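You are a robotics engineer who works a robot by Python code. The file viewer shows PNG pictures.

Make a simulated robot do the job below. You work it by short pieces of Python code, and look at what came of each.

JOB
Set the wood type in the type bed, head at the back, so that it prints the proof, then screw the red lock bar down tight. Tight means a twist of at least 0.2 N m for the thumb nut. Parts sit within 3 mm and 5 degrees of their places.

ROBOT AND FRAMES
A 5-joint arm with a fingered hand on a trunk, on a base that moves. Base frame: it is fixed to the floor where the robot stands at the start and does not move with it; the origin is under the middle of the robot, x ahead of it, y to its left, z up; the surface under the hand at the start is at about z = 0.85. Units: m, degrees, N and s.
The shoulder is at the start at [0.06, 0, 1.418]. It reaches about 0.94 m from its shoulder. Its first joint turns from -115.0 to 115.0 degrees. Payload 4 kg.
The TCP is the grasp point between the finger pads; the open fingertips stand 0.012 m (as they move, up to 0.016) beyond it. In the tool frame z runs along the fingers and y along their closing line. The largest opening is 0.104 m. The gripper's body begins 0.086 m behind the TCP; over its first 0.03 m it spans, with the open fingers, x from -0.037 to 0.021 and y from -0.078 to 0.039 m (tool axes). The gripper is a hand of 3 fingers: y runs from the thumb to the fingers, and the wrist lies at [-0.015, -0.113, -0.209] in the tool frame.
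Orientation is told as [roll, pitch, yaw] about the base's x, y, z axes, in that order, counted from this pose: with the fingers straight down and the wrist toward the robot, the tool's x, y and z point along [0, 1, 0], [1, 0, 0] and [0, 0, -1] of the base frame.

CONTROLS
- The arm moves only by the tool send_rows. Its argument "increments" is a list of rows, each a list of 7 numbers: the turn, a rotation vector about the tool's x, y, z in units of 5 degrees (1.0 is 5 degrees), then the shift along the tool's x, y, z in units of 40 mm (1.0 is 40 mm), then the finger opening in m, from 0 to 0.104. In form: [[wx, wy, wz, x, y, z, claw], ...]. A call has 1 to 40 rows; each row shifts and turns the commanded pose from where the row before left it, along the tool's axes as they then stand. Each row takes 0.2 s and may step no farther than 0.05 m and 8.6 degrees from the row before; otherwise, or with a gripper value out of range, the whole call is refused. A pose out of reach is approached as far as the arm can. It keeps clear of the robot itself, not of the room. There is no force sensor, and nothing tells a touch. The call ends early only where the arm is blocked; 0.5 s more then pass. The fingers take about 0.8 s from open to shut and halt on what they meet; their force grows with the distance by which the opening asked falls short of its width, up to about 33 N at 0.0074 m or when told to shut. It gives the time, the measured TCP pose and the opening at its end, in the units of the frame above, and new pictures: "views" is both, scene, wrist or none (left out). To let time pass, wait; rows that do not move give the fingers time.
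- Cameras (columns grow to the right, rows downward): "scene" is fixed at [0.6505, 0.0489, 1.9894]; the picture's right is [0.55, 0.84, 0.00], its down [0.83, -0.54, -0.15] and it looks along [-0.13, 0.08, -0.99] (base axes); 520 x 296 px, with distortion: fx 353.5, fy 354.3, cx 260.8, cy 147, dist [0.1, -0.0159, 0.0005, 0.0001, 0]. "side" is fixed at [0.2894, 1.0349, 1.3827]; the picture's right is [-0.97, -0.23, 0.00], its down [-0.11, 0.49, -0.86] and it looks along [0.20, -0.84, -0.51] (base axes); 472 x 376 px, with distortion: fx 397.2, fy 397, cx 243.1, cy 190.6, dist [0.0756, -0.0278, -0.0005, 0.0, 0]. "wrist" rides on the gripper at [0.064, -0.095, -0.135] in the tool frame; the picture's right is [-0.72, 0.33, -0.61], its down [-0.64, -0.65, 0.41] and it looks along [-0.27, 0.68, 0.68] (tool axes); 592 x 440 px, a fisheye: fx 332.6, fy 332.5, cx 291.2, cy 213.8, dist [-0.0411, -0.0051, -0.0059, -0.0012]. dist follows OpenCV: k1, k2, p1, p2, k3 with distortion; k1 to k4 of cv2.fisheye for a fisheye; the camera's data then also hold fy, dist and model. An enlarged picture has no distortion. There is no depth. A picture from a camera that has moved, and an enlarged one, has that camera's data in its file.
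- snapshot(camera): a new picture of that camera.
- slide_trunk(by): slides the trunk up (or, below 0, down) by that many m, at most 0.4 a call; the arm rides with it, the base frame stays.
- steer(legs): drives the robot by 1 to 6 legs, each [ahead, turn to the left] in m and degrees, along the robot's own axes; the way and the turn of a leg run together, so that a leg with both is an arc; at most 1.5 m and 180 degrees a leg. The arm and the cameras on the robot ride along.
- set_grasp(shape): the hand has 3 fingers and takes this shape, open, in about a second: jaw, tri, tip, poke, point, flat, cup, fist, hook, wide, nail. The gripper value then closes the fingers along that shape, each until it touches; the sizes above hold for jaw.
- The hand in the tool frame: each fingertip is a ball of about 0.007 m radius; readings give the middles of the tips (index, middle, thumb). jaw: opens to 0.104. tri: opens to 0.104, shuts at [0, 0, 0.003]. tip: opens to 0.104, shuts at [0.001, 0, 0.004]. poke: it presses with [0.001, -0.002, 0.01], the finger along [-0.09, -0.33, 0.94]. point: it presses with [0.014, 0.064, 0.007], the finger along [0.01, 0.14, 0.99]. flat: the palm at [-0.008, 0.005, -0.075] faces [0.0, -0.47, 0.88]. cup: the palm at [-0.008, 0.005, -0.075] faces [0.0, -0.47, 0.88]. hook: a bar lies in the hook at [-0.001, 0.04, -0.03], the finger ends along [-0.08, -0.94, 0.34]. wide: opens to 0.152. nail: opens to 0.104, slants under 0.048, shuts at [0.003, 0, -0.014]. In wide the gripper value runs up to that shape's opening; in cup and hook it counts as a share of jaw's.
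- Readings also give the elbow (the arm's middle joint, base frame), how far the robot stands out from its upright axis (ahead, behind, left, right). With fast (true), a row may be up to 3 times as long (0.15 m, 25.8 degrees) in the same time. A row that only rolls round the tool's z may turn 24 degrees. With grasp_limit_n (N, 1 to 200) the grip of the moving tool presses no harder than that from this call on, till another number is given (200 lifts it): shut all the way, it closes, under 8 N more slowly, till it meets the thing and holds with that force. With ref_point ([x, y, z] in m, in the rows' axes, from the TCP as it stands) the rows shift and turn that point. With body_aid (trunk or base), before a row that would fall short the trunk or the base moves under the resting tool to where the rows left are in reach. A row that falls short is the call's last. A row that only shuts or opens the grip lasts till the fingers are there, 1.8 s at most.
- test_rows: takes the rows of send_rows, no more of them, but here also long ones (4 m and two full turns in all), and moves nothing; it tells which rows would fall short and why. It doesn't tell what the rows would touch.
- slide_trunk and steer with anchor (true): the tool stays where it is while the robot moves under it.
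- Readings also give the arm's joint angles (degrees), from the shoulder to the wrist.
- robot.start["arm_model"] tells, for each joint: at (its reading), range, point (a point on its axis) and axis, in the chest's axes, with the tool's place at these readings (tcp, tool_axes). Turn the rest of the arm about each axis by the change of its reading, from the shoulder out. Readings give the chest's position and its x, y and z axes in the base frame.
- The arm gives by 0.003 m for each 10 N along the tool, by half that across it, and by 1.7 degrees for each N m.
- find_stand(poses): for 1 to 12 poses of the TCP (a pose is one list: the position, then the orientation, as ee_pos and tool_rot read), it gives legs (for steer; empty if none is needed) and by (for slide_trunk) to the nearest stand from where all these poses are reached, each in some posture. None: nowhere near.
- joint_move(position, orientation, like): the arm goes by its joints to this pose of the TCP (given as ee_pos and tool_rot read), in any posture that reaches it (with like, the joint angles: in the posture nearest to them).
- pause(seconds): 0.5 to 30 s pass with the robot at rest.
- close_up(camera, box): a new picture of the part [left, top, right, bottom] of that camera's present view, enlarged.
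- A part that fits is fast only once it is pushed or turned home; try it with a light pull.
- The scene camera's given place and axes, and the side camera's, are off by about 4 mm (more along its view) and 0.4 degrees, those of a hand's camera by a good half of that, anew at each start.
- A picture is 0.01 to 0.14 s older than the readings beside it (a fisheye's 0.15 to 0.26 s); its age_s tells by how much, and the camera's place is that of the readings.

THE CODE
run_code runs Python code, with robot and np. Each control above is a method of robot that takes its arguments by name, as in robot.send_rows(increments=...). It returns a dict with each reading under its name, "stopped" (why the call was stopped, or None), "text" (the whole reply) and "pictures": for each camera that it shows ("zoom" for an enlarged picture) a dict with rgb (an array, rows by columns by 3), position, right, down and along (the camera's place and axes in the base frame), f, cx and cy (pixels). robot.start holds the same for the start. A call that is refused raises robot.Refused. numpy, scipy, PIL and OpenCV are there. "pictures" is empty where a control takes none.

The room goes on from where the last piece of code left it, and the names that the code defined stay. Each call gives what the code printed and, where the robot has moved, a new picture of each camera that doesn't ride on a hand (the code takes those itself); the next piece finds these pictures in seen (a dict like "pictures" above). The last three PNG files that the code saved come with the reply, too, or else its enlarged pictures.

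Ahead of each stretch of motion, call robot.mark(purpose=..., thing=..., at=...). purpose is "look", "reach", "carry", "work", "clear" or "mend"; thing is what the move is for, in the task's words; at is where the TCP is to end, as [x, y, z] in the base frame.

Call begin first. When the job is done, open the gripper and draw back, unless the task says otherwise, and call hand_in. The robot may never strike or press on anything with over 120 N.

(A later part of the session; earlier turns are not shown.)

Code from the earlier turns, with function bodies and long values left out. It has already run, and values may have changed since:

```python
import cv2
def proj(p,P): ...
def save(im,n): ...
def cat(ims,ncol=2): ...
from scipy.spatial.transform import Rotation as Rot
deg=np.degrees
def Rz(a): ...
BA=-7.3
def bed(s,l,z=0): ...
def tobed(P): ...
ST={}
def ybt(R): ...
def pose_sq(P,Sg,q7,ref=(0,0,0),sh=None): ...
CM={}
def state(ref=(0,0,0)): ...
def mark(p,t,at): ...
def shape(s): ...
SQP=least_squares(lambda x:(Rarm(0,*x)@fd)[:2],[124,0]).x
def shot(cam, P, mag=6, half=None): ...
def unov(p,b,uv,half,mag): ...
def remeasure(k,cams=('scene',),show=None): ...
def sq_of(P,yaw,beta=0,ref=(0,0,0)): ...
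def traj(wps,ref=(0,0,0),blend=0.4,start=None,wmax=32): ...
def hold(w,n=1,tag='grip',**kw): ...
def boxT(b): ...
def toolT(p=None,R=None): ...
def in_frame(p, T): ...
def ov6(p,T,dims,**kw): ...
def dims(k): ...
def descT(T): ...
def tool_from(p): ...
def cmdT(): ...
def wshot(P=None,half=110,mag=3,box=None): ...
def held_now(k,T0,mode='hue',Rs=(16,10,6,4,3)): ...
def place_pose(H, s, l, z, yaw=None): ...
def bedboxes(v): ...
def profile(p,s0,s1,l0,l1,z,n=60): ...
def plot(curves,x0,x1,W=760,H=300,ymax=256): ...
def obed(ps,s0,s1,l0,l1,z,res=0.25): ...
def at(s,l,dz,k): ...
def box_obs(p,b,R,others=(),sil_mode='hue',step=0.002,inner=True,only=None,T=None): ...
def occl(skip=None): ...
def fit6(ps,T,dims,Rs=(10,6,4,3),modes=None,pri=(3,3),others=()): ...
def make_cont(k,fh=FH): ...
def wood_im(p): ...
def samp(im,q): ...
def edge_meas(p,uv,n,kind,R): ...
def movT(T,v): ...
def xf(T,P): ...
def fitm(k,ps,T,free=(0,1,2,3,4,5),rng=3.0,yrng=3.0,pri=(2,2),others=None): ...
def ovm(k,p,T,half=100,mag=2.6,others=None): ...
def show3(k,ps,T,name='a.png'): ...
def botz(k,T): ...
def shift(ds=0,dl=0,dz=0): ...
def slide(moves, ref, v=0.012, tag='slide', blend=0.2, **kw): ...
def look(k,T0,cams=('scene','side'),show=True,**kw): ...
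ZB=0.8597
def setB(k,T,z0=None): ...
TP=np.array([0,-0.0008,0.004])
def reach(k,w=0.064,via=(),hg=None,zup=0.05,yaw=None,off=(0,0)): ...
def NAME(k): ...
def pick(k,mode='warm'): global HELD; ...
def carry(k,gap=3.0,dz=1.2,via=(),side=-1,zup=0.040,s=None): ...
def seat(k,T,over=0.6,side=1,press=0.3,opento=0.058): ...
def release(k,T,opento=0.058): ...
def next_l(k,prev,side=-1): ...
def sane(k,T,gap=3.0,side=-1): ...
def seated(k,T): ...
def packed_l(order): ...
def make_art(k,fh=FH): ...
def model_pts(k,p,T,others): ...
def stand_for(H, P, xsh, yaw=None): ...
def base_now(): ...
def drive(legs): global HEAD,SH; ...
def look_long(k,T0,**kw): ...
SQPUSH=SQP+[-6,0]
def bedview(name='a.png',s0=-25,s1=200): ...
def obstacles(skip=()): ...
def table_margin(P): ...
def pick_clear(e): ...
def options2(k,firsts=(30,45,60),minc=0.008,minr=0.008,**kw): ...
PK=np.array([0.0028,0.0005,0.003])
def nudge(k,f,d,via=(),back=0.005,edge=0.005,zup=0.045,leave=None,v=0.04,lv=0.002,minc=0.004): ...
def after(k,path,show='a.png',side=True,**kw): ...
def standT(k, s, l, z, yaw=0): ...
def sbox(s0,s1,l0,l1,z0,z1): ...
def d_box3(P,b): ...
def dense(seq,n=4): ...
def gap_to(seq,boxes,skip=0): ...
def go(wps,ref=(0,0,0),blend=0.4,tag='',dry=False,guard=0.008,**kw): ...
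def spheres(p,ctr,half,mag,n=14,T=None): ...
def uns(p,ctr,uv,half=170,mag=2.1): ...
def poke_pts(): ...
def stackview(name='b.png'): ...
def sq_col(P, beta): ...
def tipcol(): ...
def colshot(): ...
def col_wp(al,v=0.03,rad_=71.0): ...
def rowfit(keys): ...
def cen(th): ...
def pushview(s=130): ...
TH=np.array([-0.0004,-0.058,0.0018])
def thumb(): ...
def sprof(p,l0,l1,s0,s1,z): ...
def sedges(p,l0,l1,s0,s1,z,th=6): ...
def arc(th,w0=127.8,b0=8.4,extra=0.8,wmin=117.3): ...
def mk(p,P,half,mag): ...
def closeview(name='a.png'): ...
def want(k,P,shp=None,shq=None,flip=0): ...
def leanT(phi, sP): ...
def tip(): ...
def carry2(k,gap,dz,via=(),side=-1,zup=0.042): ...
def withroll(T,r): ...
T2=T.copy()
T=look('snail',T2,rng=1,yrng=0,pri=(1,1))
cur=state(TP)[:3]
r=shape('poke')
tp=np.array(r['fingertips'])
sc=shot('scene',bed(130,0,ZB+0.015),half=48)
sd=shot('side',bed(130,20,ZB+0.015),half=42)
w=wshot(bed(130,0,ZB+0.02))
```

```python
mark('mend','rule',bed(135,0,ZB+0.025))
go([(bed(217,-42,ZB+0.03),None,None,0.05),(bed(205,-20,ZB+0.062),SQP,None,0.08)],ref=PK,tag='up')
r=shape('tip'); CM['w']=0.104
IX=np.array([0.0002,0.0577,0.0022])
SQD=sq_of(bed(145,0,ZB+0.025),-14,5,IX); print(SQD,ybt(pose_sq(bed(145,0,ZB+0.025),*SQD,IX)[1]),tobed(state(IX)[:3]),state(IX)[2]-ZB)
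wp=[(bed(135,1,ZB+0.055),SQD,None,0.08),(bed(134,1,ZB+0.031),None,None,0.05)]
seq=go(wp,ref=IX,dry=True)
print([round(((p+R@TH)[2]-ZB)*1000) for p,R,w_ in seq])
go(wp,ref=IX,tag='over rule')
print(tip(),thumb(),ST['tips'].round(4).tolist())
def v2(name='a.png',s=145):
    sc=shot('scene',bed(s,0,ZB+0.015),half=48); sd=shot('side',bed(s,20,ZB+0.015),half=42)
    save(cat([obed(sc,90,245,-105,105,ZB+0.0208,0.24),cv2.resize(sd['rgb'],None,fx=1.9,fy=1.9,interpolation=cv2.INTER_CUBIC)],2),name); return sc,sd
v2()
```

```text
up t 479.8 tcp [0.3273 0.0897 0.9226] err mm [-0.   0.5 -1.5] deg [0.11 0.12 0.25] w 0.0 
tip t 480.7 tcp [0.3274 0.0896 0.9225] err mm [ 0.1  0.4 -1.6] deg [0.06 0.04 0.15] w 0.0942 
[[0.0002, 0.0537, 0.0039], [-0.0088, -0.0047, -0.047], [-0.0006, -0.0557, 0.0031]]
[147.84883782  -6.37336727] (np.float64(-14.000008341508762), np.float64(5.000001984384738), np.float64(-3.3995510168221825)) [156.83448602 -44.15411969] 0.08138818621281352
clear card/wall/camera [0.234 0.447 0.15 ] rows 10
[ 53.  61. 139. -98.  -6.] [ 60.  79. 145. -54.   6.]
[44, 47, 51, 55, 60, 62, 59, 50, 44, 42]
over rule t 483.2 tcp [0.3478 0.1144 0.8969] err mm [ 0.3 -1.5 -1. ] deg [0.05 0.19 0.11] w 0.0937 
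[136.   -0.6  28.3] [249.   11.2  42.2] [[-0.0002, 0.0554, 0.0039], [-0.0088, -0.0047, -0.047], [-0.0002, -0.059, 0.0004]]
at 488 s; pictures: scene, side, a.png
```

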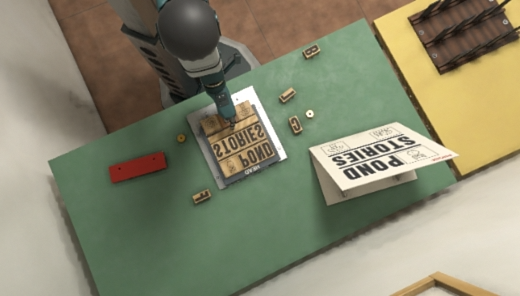

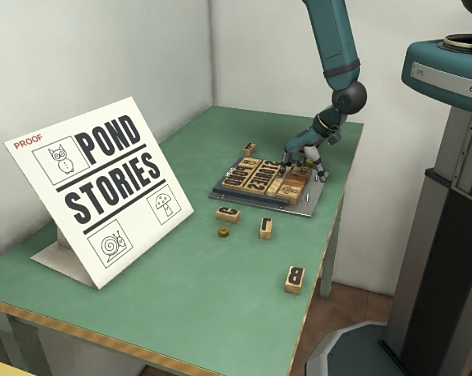

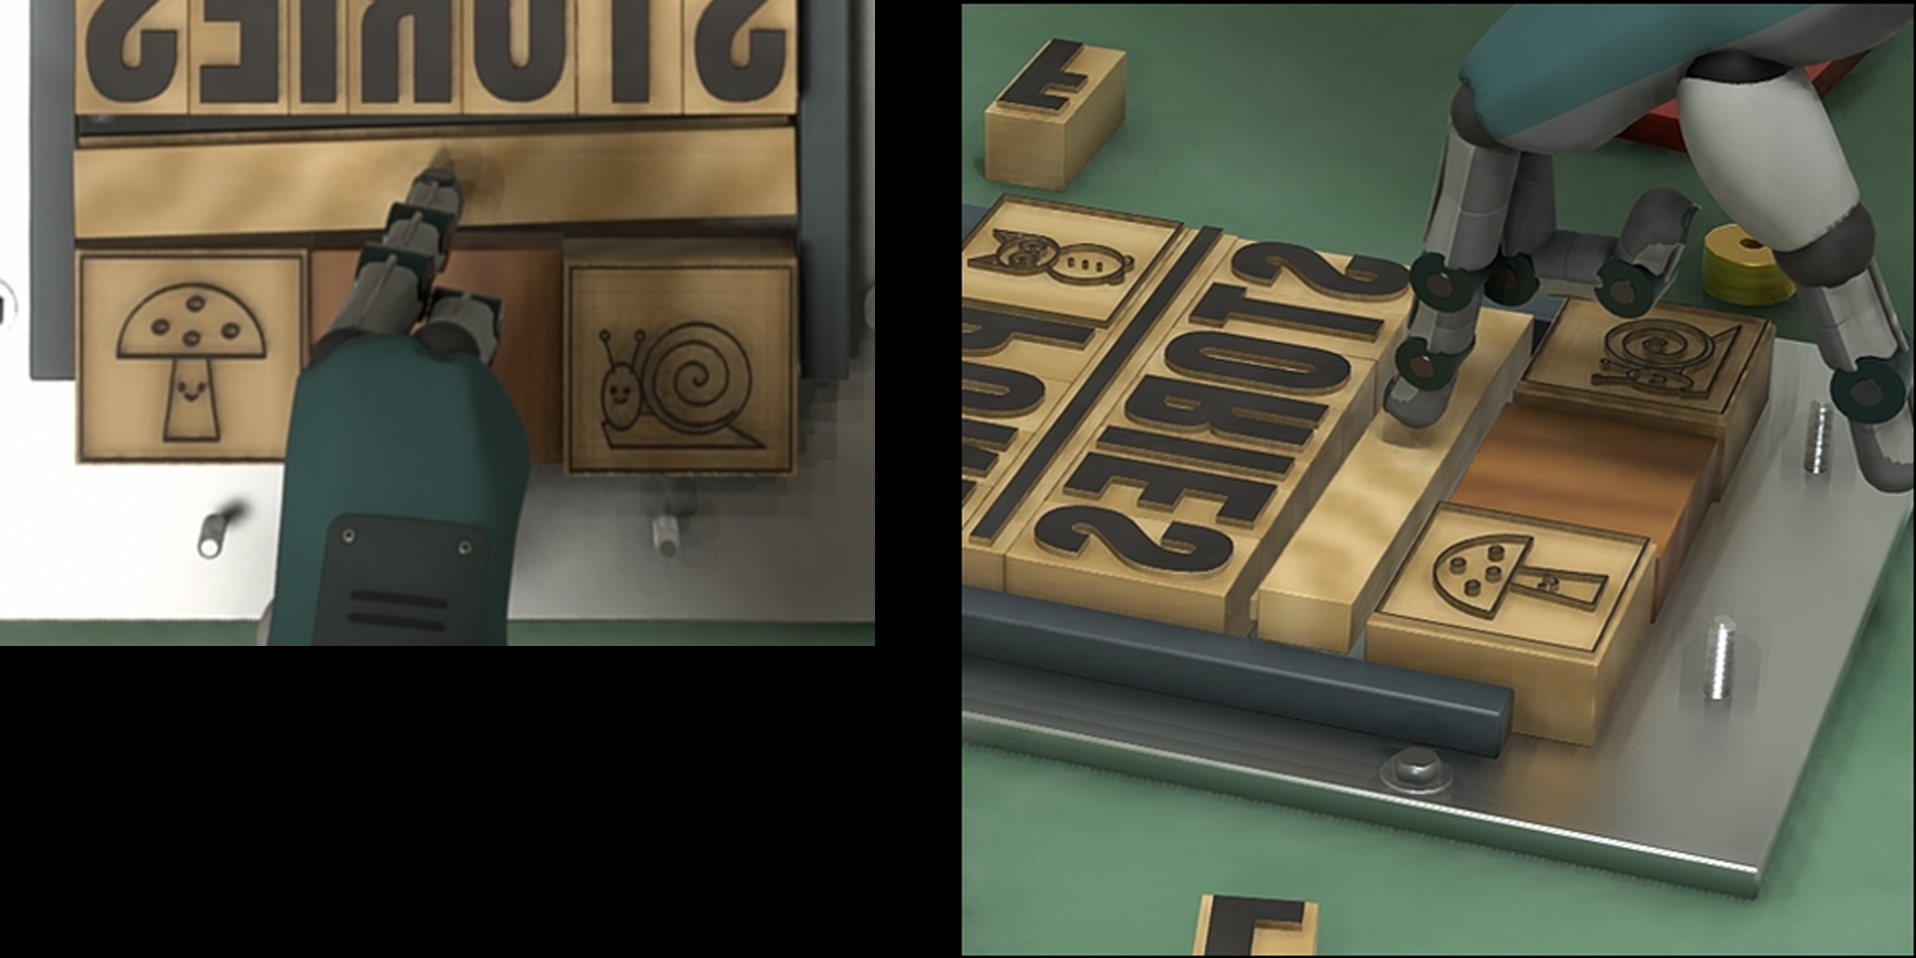

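```python
go([(bed(134,1,ZB+0.0268),None,None,0.012),(bed(143,-1,ZB+0.0268),None,None,0.014)],ref=IX,blend=0.2,tag='drag')
print(tip(),thumb(),ST['tips'].round(4).tolist())
v2()
```

```text
drag t 491.1 tcp [0.3402 0.1149 0.8919] err mm [ 1.7 -0.8 -1.8] deg [ 0.02  0.1  -0.01] w 0.0937 
[143.7  -1.8  23.4] [256.5  11.4  37.1] [[-0.0002, 0.0554, 0.0039], [-0.0088, -0.0047, -0.047], [-0.0002, -0.059, 0.0004]]
at 495 s; pictures: scene, side, a.png
```

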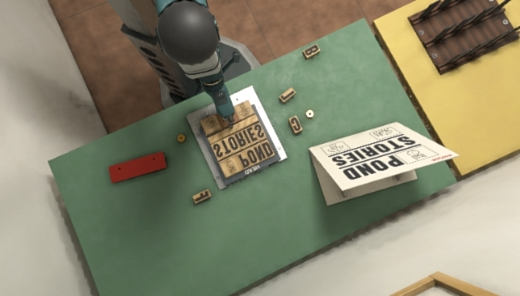

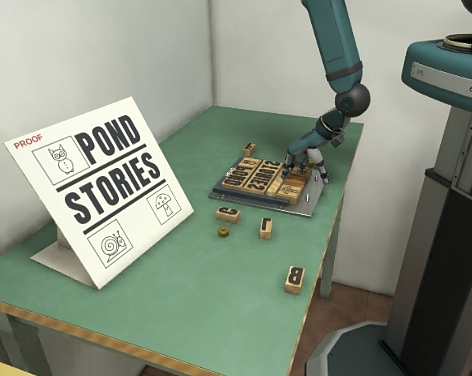

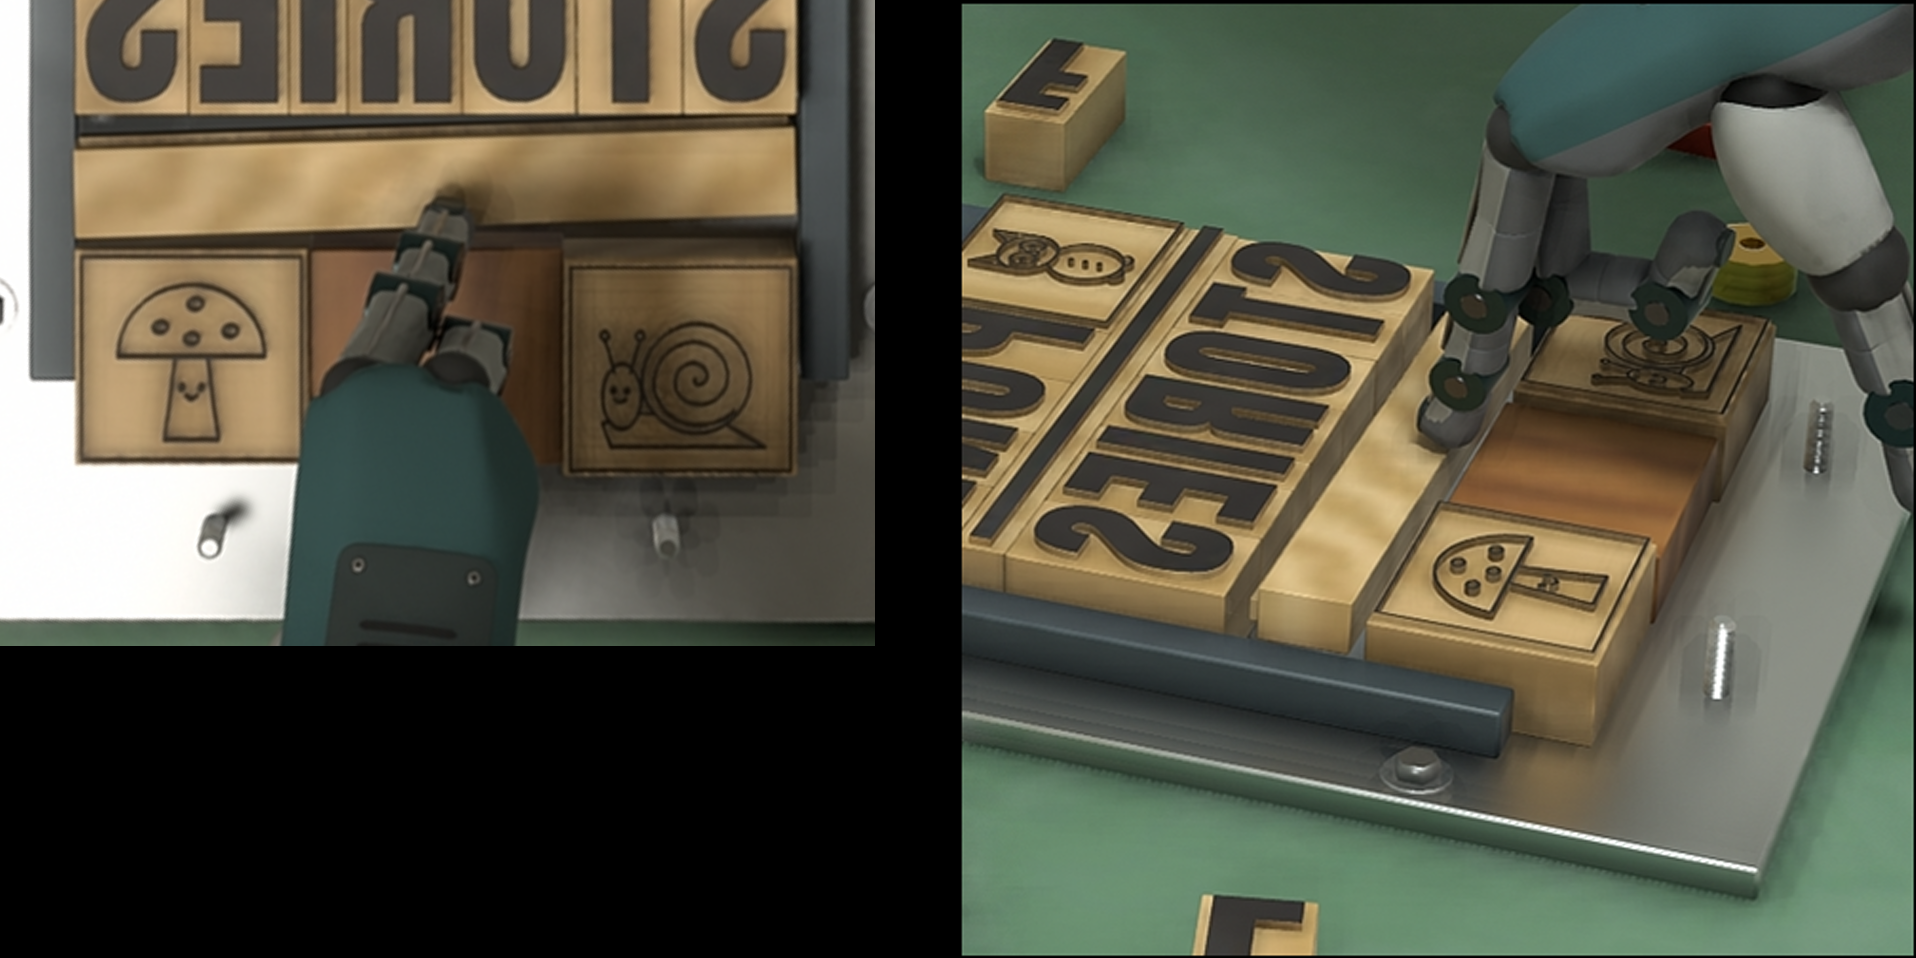

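```python
q=ST['p']+ST['R']@ST['tips'][0]
sd=shot('side',bed(135,40,ZB+0.018)); w=wshot(q)
def lyingT(s,zl,yaw,zr=0,l=0):
    T=np.eye(4); roll=deg(np.arcsin((zl-zr)/173.6)); T[:3,:3]=Rz(BA+yaw)@Rot.from_euler('x',roll,degrees=True).as_matrix()@Rot.from_euler('y',90,degrees=True).as_matrix(); T[:3,3]=bed(s,l,ZB+((zl+zr)/2+6.45)/1000); return T
T0=lyingT(134.3,11.2,1.7)
def drawbox(p,T,c,half,mag,d=(0.0129,0.1736,0.0208),balls=()):
    im,M=mk(p,c,half,mag); C=np.array([[x,y,z] for x in(-1,1) for y in(-1,1) for z in(-1,1)])*np.array(d)/2
    for i in range(8):
        for j in range(i):
            if np.sum(C[i]!=C[j])==1:
                for t in np.linspace(0,1,int(np.linalg.norm(C[i]-C[j])*700)+2):
                    u=proj(p,xf(T,(C[i]*t+C[j]*(1-t))[None])[0])*mag+M[:,2]
                    if np.abs(u).max()<1e4: cv2.circle(im,(int(u[0]*8),int(u[1]*8)),7,(255,0,255),-1,cv2.LINE_AA,3)
    for b_ in balls:
        a=b_-p['position']; a/=np.linalg.norm(a); e1=np.cross(a,[0,0,1]); e1/=np.linalg.norm(e1); e2=np.cross(a,e1)
        for t in np.linspace(0,2*np.pi,50):
            u=proj(p,b_+0.007*(np.cos(t)*e1+np.sin(t)*e2))*mag+M[:,2]; cv2.circle(im,(int(u[0]*8),int(u[1]*8)),7,(0,255,255),-1,cv2.LINE_AA,3)
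    return im
save(cat([drawbox(sd,T0,bed(135,40,ZB+0.018),150,3,balls=[q]),drawbox(w,T0,q,150,3,balls=[q])],2),'a.png')
```

```text
at 499 s; pictures: a.png
```

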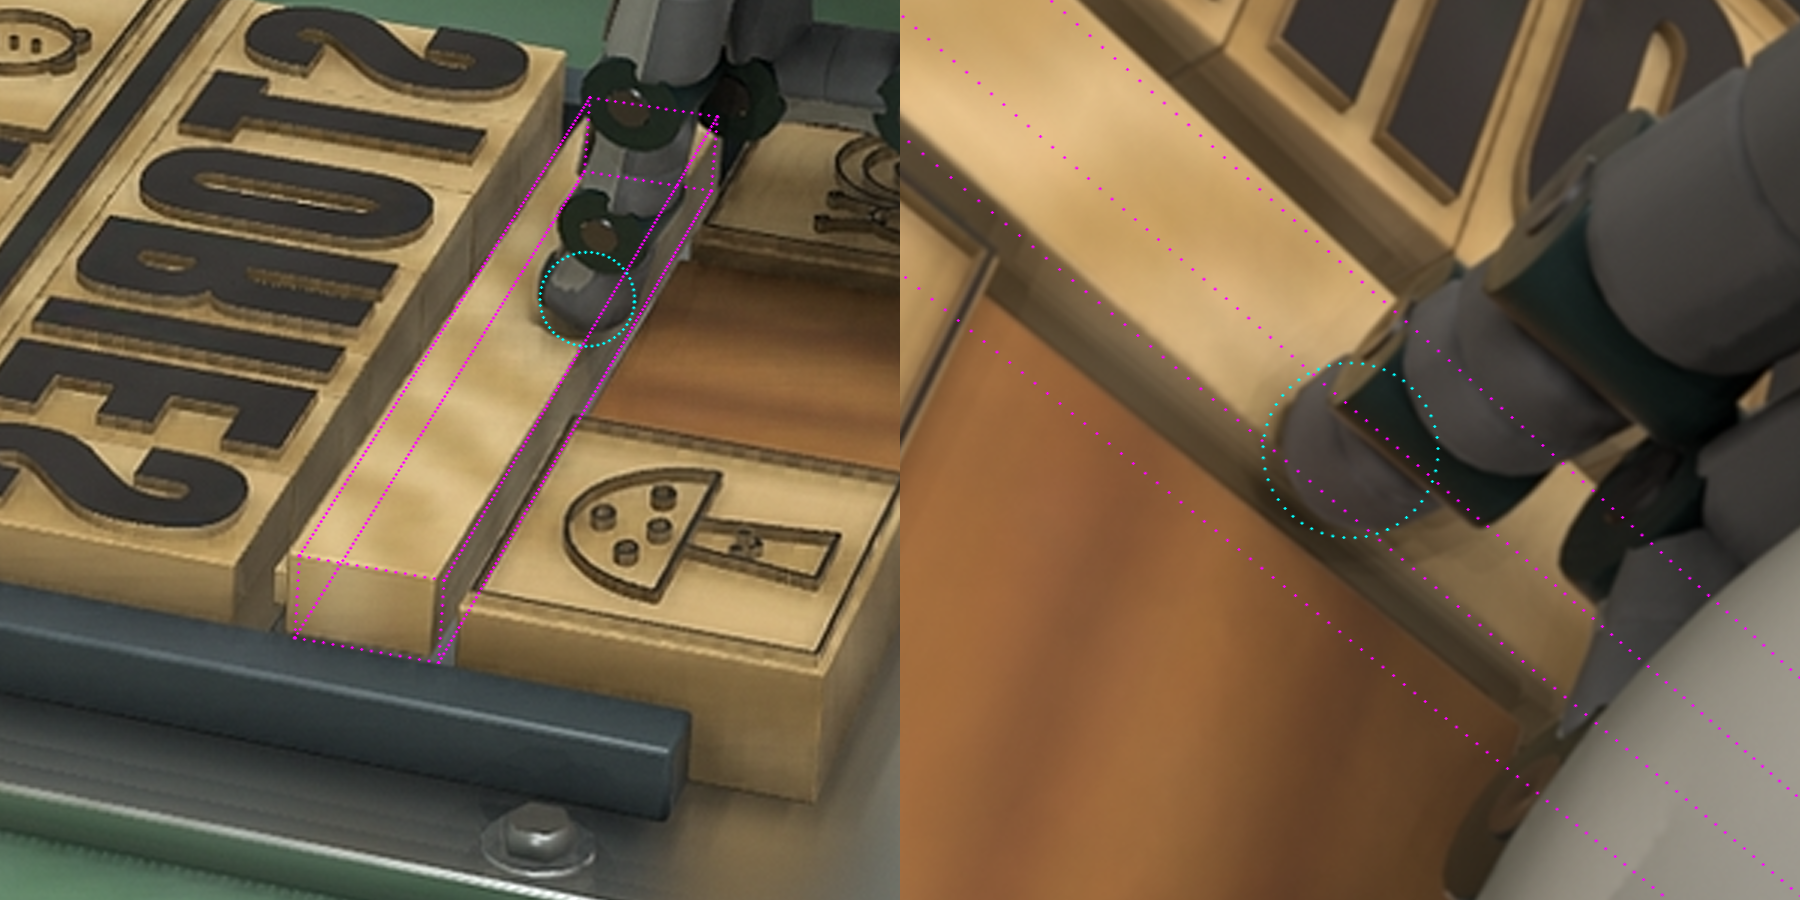

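```python
go([(bed(132,1,ZB+0.0275),None,None,0.025),(bed(132,1,ZB+0.0246),None,None,0.012),(bed(141,-1,ZB+0.0246),None,None,0.014)],ref=IX,blend=0.2,tag='drag')
print(tip(),thumb(),ST['tips'].round(4).tolist())
v2()
```

```text
drag t 503.2 tcp [0.3419 0.1158 0.8906] err mm [ 1.5  0.5 -0.9] deg [ 0.1  -0.02  0.12] w 0.0974 
[134.3   0.3  24.4] [255.   12.3  35.7] [[0.0012, 0.0628, 0.001], [-0.0088, -0.0047, -0.047], [-0.0002, -0.059, 0.0004]]
at 508 s; pictures: scene, side, a.png
```

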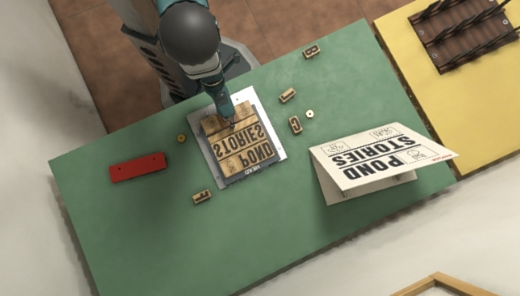

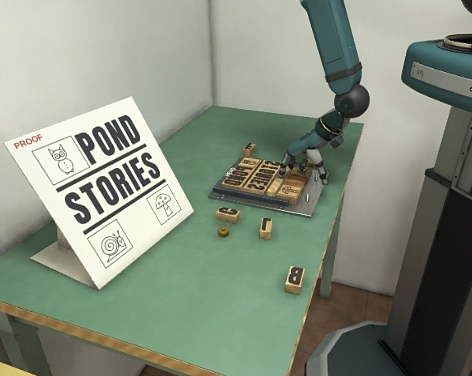

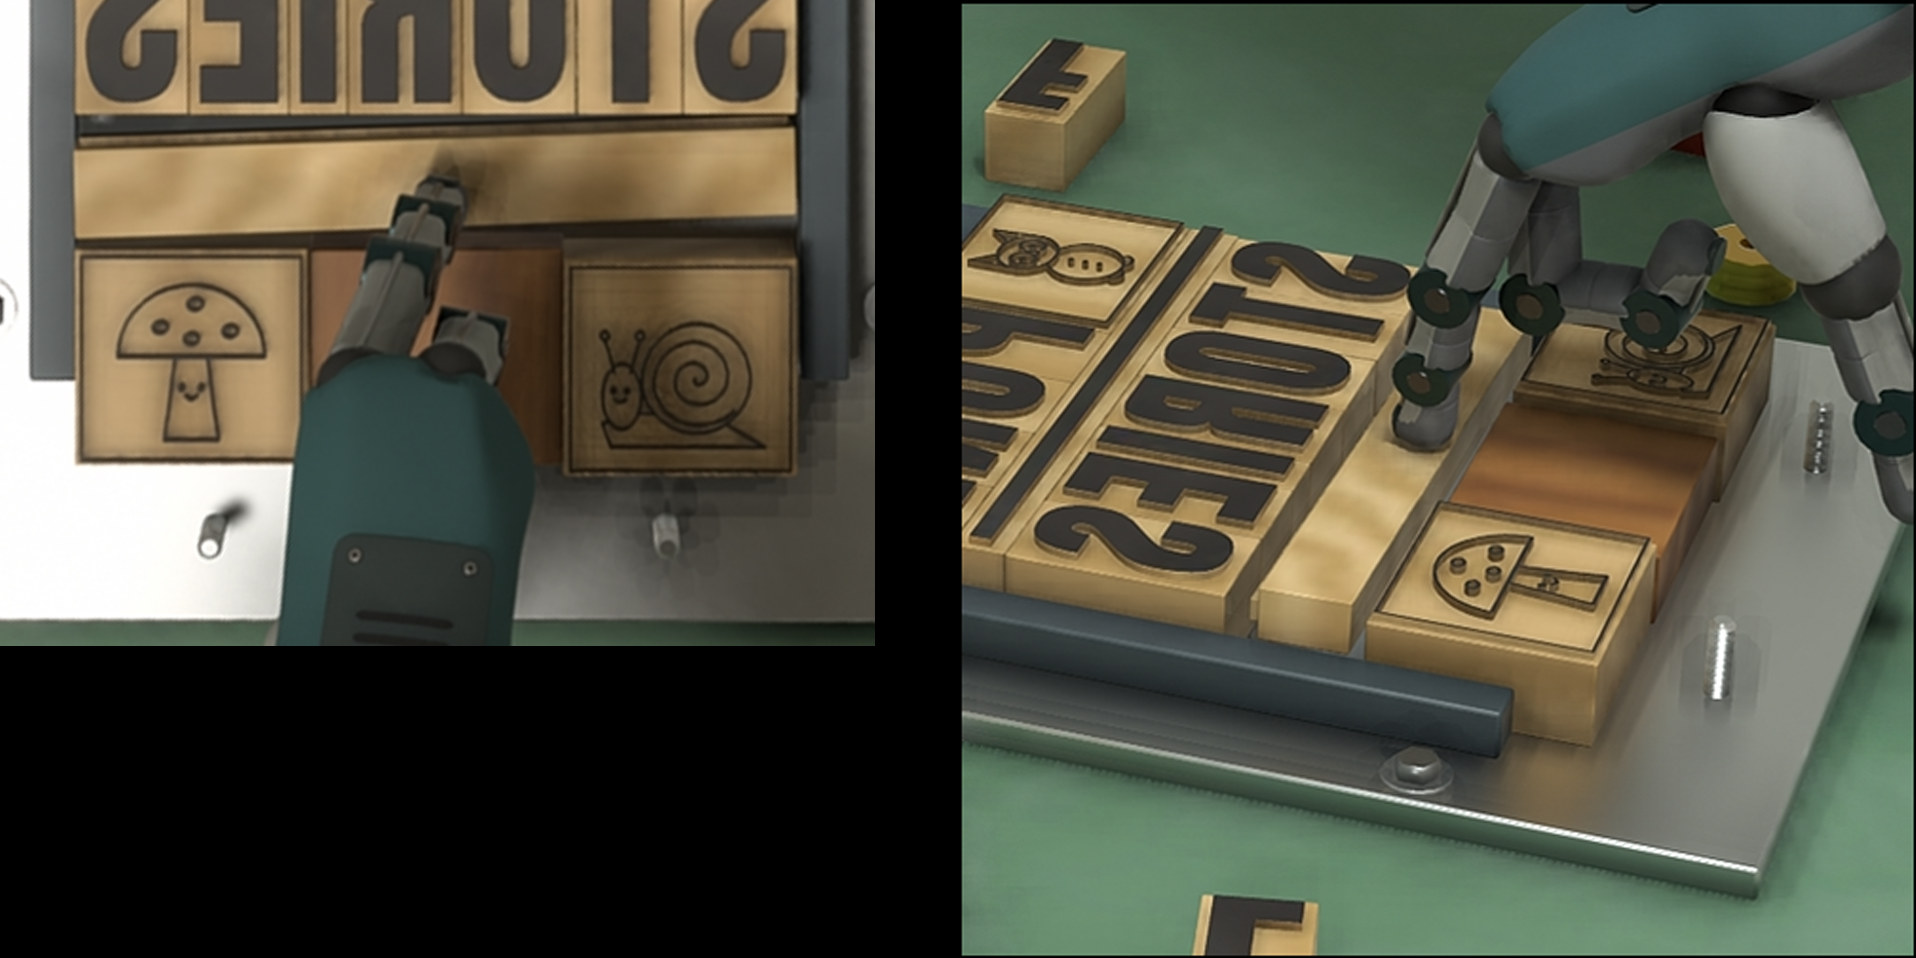

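```python
go([(bed(145,-1.5,ZB+0.025),None,0.096,0.008)],ref=IX,blend=0.2,tag='drag',grasp_limit_n=6)
print(tip(),thumb(),ST['tips'].round(4).tolist())
v2()
```

```text
drag t 511.7 tcp [0.3365 0.1158 0.8923] err mm [0.  0.2 0.4] deg [-0.02 -0.1   0.23] w 0.089 
[156.    1.   23.3] [257.1  11.7  35.4] [[0.0012, 0.0467, 0.0053], [-0.0088, -0.0047, -0.047], [0.0002, -0.0556, 0.0019]]
at 512 s; pictures: scene, side, a.png
```

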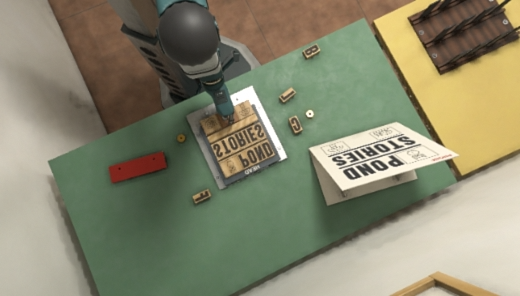

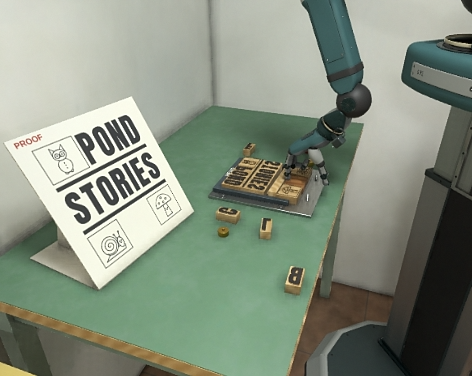

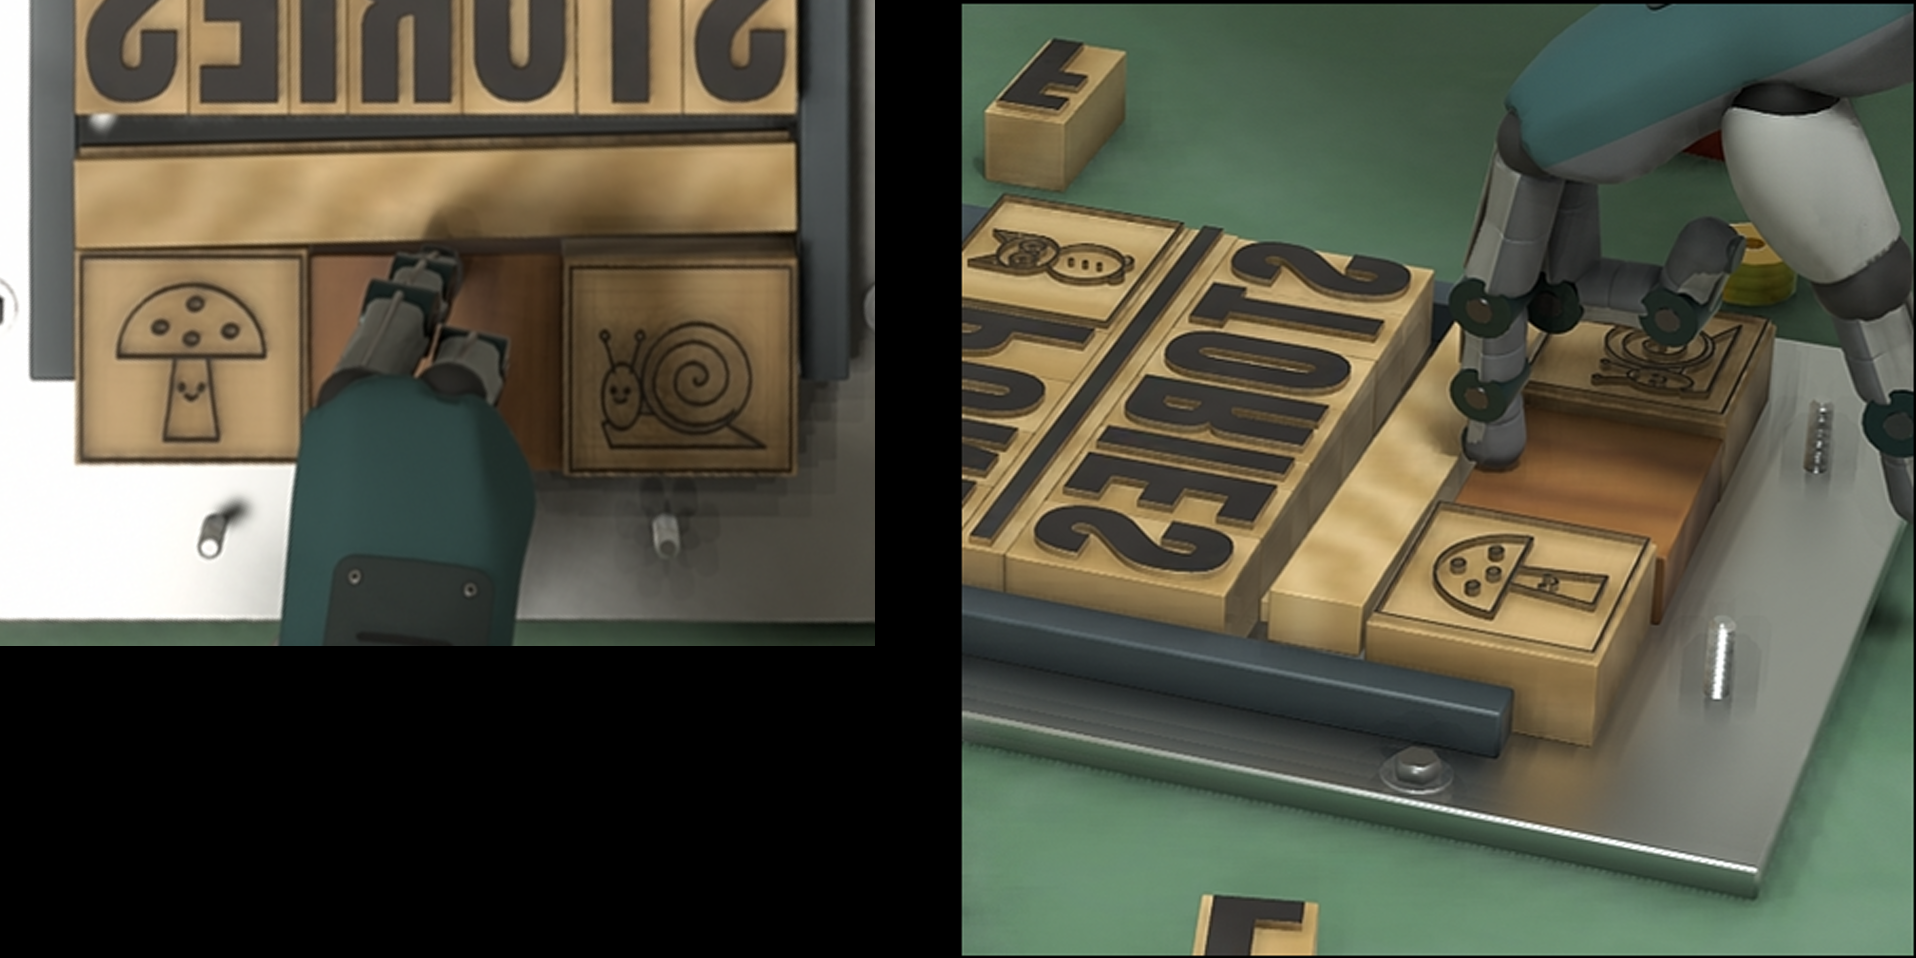

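```python
go([(bed(145,-1.5,ZB+0.036),None,None,0.03),(bed(135,0,ZB+0.052),None,None,0.06)],ref=IX,blend=0.2,tag='up')
r=shape('wide'); CM['w']=0.152
print(r['text'])
sd=shot('side',ST['p'],half=60); save(cv2.resize(sd['rgb'],None,fx=1.6,fy=1.6,interpolation=cv2.INTER_CUBIC),'a.png')
```

```text
up t 513.3 tcp [0.3476 0.1155 0.9189] err mm [ 1.2  0.3 -0. ] deg [0.07 0.29 0.19] w 0.0914 
wide t 514.2 tcp [0.3478 0.1155 0.9187] err mm [ 1.4  0.3 -0.2] deg [0.07 0.29 0.09] w 0.1499 
[[0.0054, 0.0816, -0.014], [-0.0113, 0.0763, -0.0107], [-0.0016, -0.0833, -0.0139]]
time_s: 514.2
ee_pos: [0.3478, 0.1155, 0.9187]
tool_rot: [-3.4, 5.3, -13.6]
width: 0.1499
shape: wide
fingertips: [[0.0054, 0.0816, -0.014], [-0.0113, 0.0763, -0.0107], [-0.0016, -0.0833, -0.0139]]
joint angles: [53.4, 60.2, 0.0, 141.3, 0.0, -53.4, -6.4]
elbow: [0.3453, 0.1052, 1.482]
trunk travel left (down, up): [-0.859, 0.131]
robot x, y, heading: [0.0012, 0.1679, 34.7]
stands out: [0.327, 0.286, 0.326, 0.331]
chest position: [-0.0009, 0.1696, 1.3447]
chest axes: [[0.8221, 0.5694, 0.0], [-0.5694, 0.8221, 0.0], [0.0, 0.0, 1.0]]
at 514 s; pictures: scene, side, a.png
```

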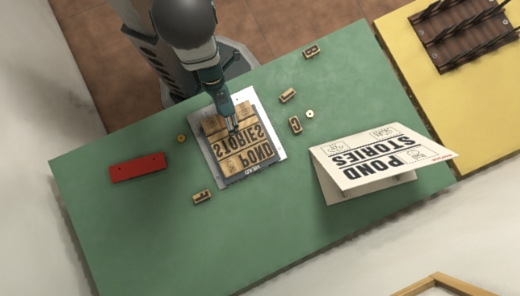

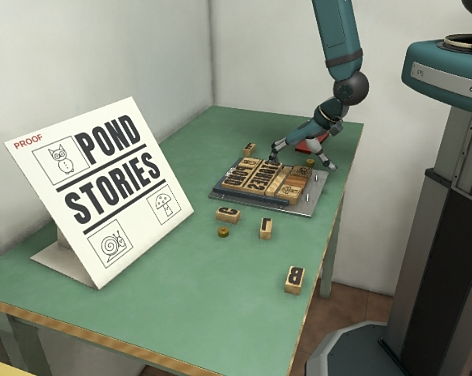

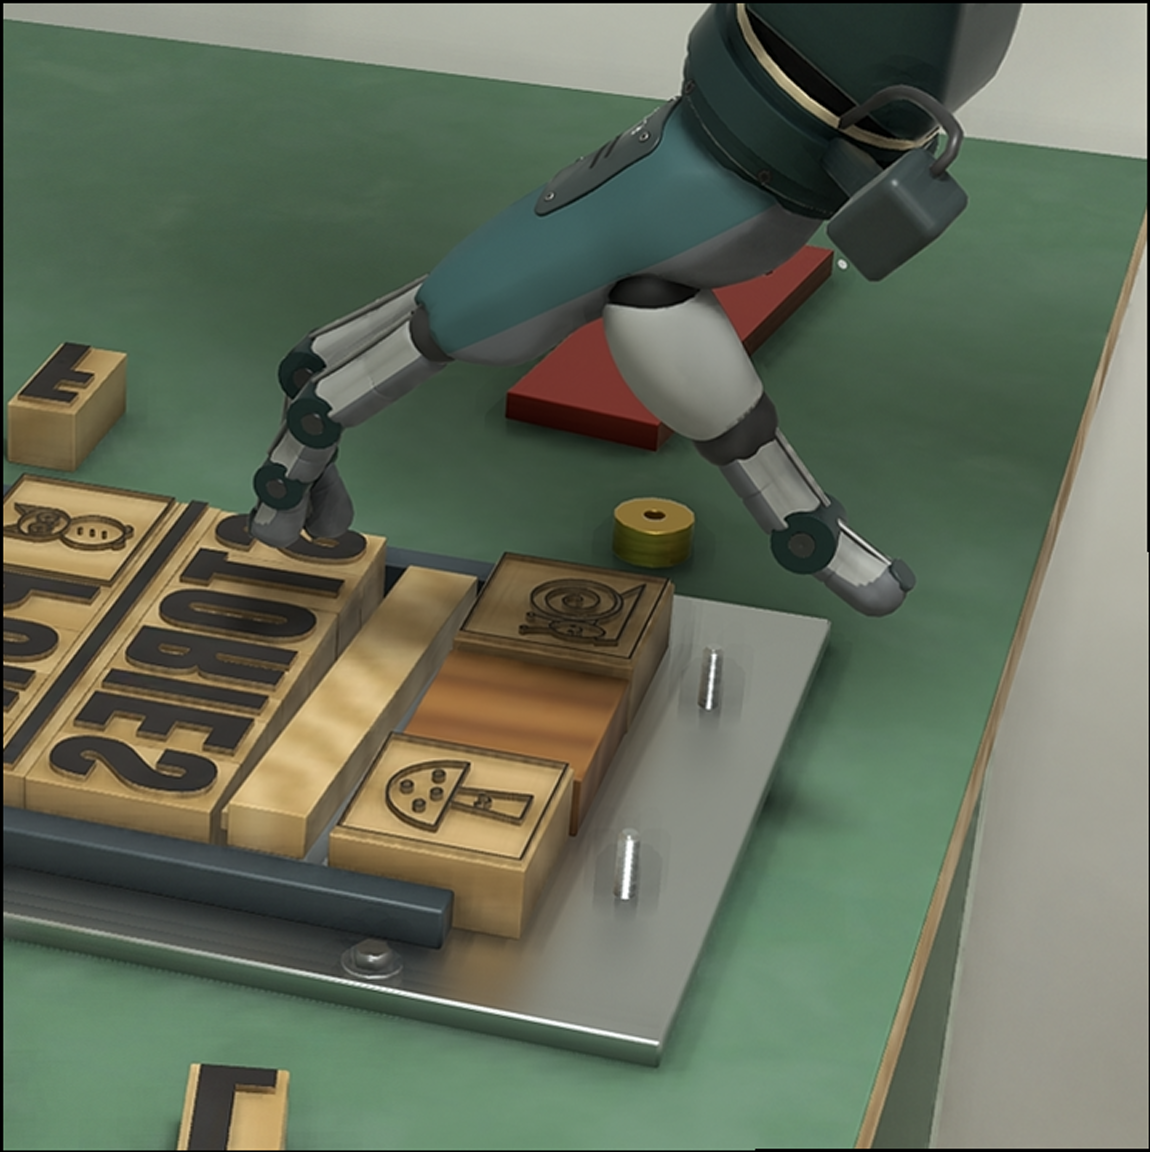

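```python
THW=np.array([-0.001,-0.078,-0.009])
SQW=sq_of(bed(145,0,ZB+0.025),-12,-5,THW); print(SQW,ybt(pose_sq(bed(145,0,ZB+0.025),*SQW,THW)[1]))
go([(bed(140,0,ZB+0.055),SQW,0.14,0.12),(bed(134,0,ZB+0.031),None,None,0.05)],ref=THW,tag='over rule')
print(tip(),thumb(),ST['tips'].round(4).tolist())
q=ST['p']+ST['R']@ST['tips'][2]; T0=lyingT(136.6,11.2,1.1)
sd=shot('side',bed(135,20,ZB+0.018)); w=wshot(q)
save(cat([drawbox(sd,T0,bed(135,20,ZB+0.018),150,3,balls=[q]),drawbox(w,T0,q,200,2.25,balls=[q])],2),'a.png')
```

```text
[137.80869331  -6.3819099 ] (np.float64(-11.999994392821772), np.float64(-4.9999974922614046), np.float64(-4.297652908290445))
over rule t 516.6 tcp [0.4811 0.0862 0.8858] err mm [ 1.1  0.2 -2.7] deg [ 0.33  0.14 -0.06] w 0.1419 
[-20.7  -4.2  41.5] [133.    1.4  28.9] [[0.0058, 0.0761, -0.0095], [-0.0111, 0.078, -0.0077], [-0.0001, -0.0781, -0.0094]]
at 517 s; pictures: scene, side, a.png
```

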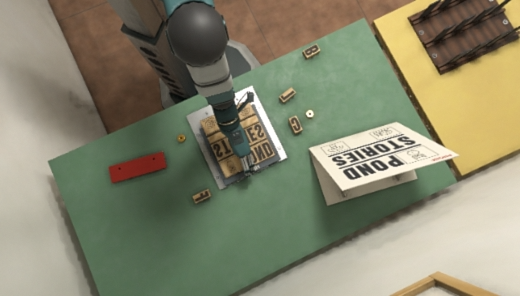

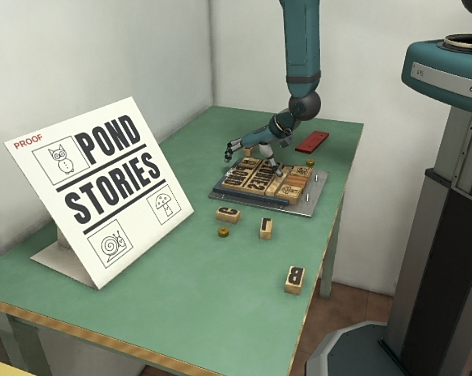

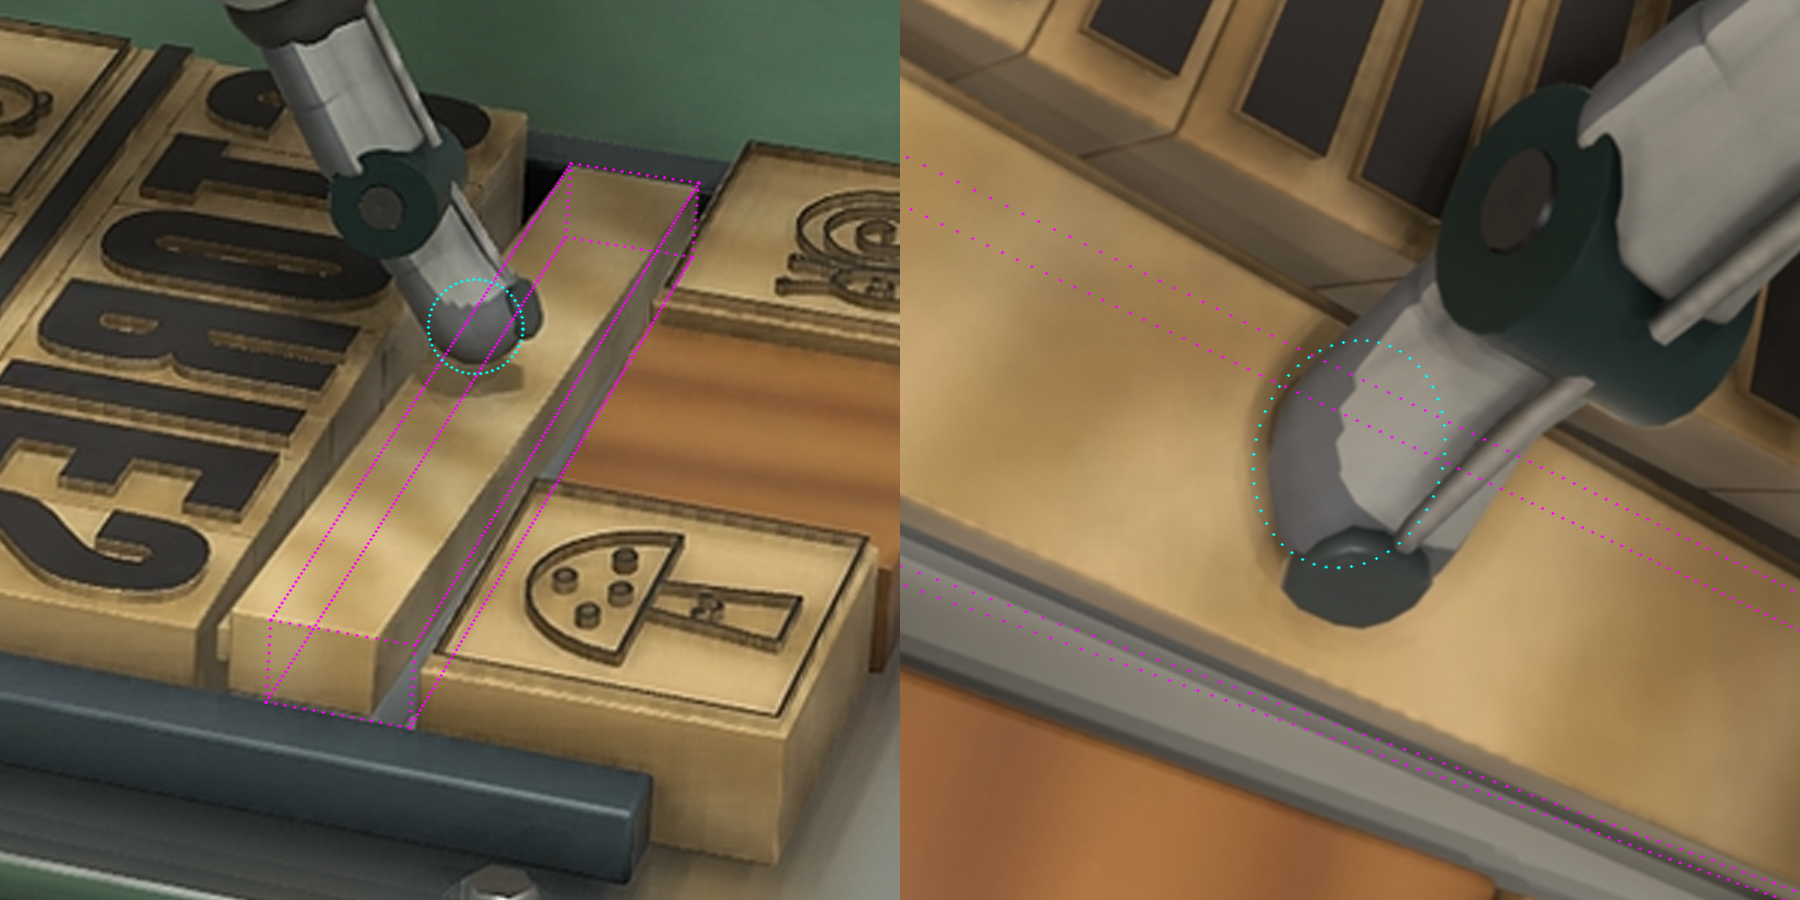

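```python
go([(bed(132.5,0,ZB+0.0243),None,None,0.012),(bed(143,-2,ZB+0.0243),None,None,0.014)],ref=THW,blend=0.2,tag='drag')
print(tip(),thumb(),ST['tips'].round(4).tolist())
v2()
```

```text
drag t 518.4 tcp [0.4712 0.085  0.8819] err mm [0.5 0.6 0.1] deg [0.06 0.29 0.26] w 0.1411 
[-11.1  -6.9  37.4] [142.8  -0.5  24.4] [[0.0058, 0.0761, -0.0095], [-0.0111, 0.078, -0.0077], [0.0002, -0.0783, -0.0087]]
at 518 s; pictures: scene, side, a.png
```

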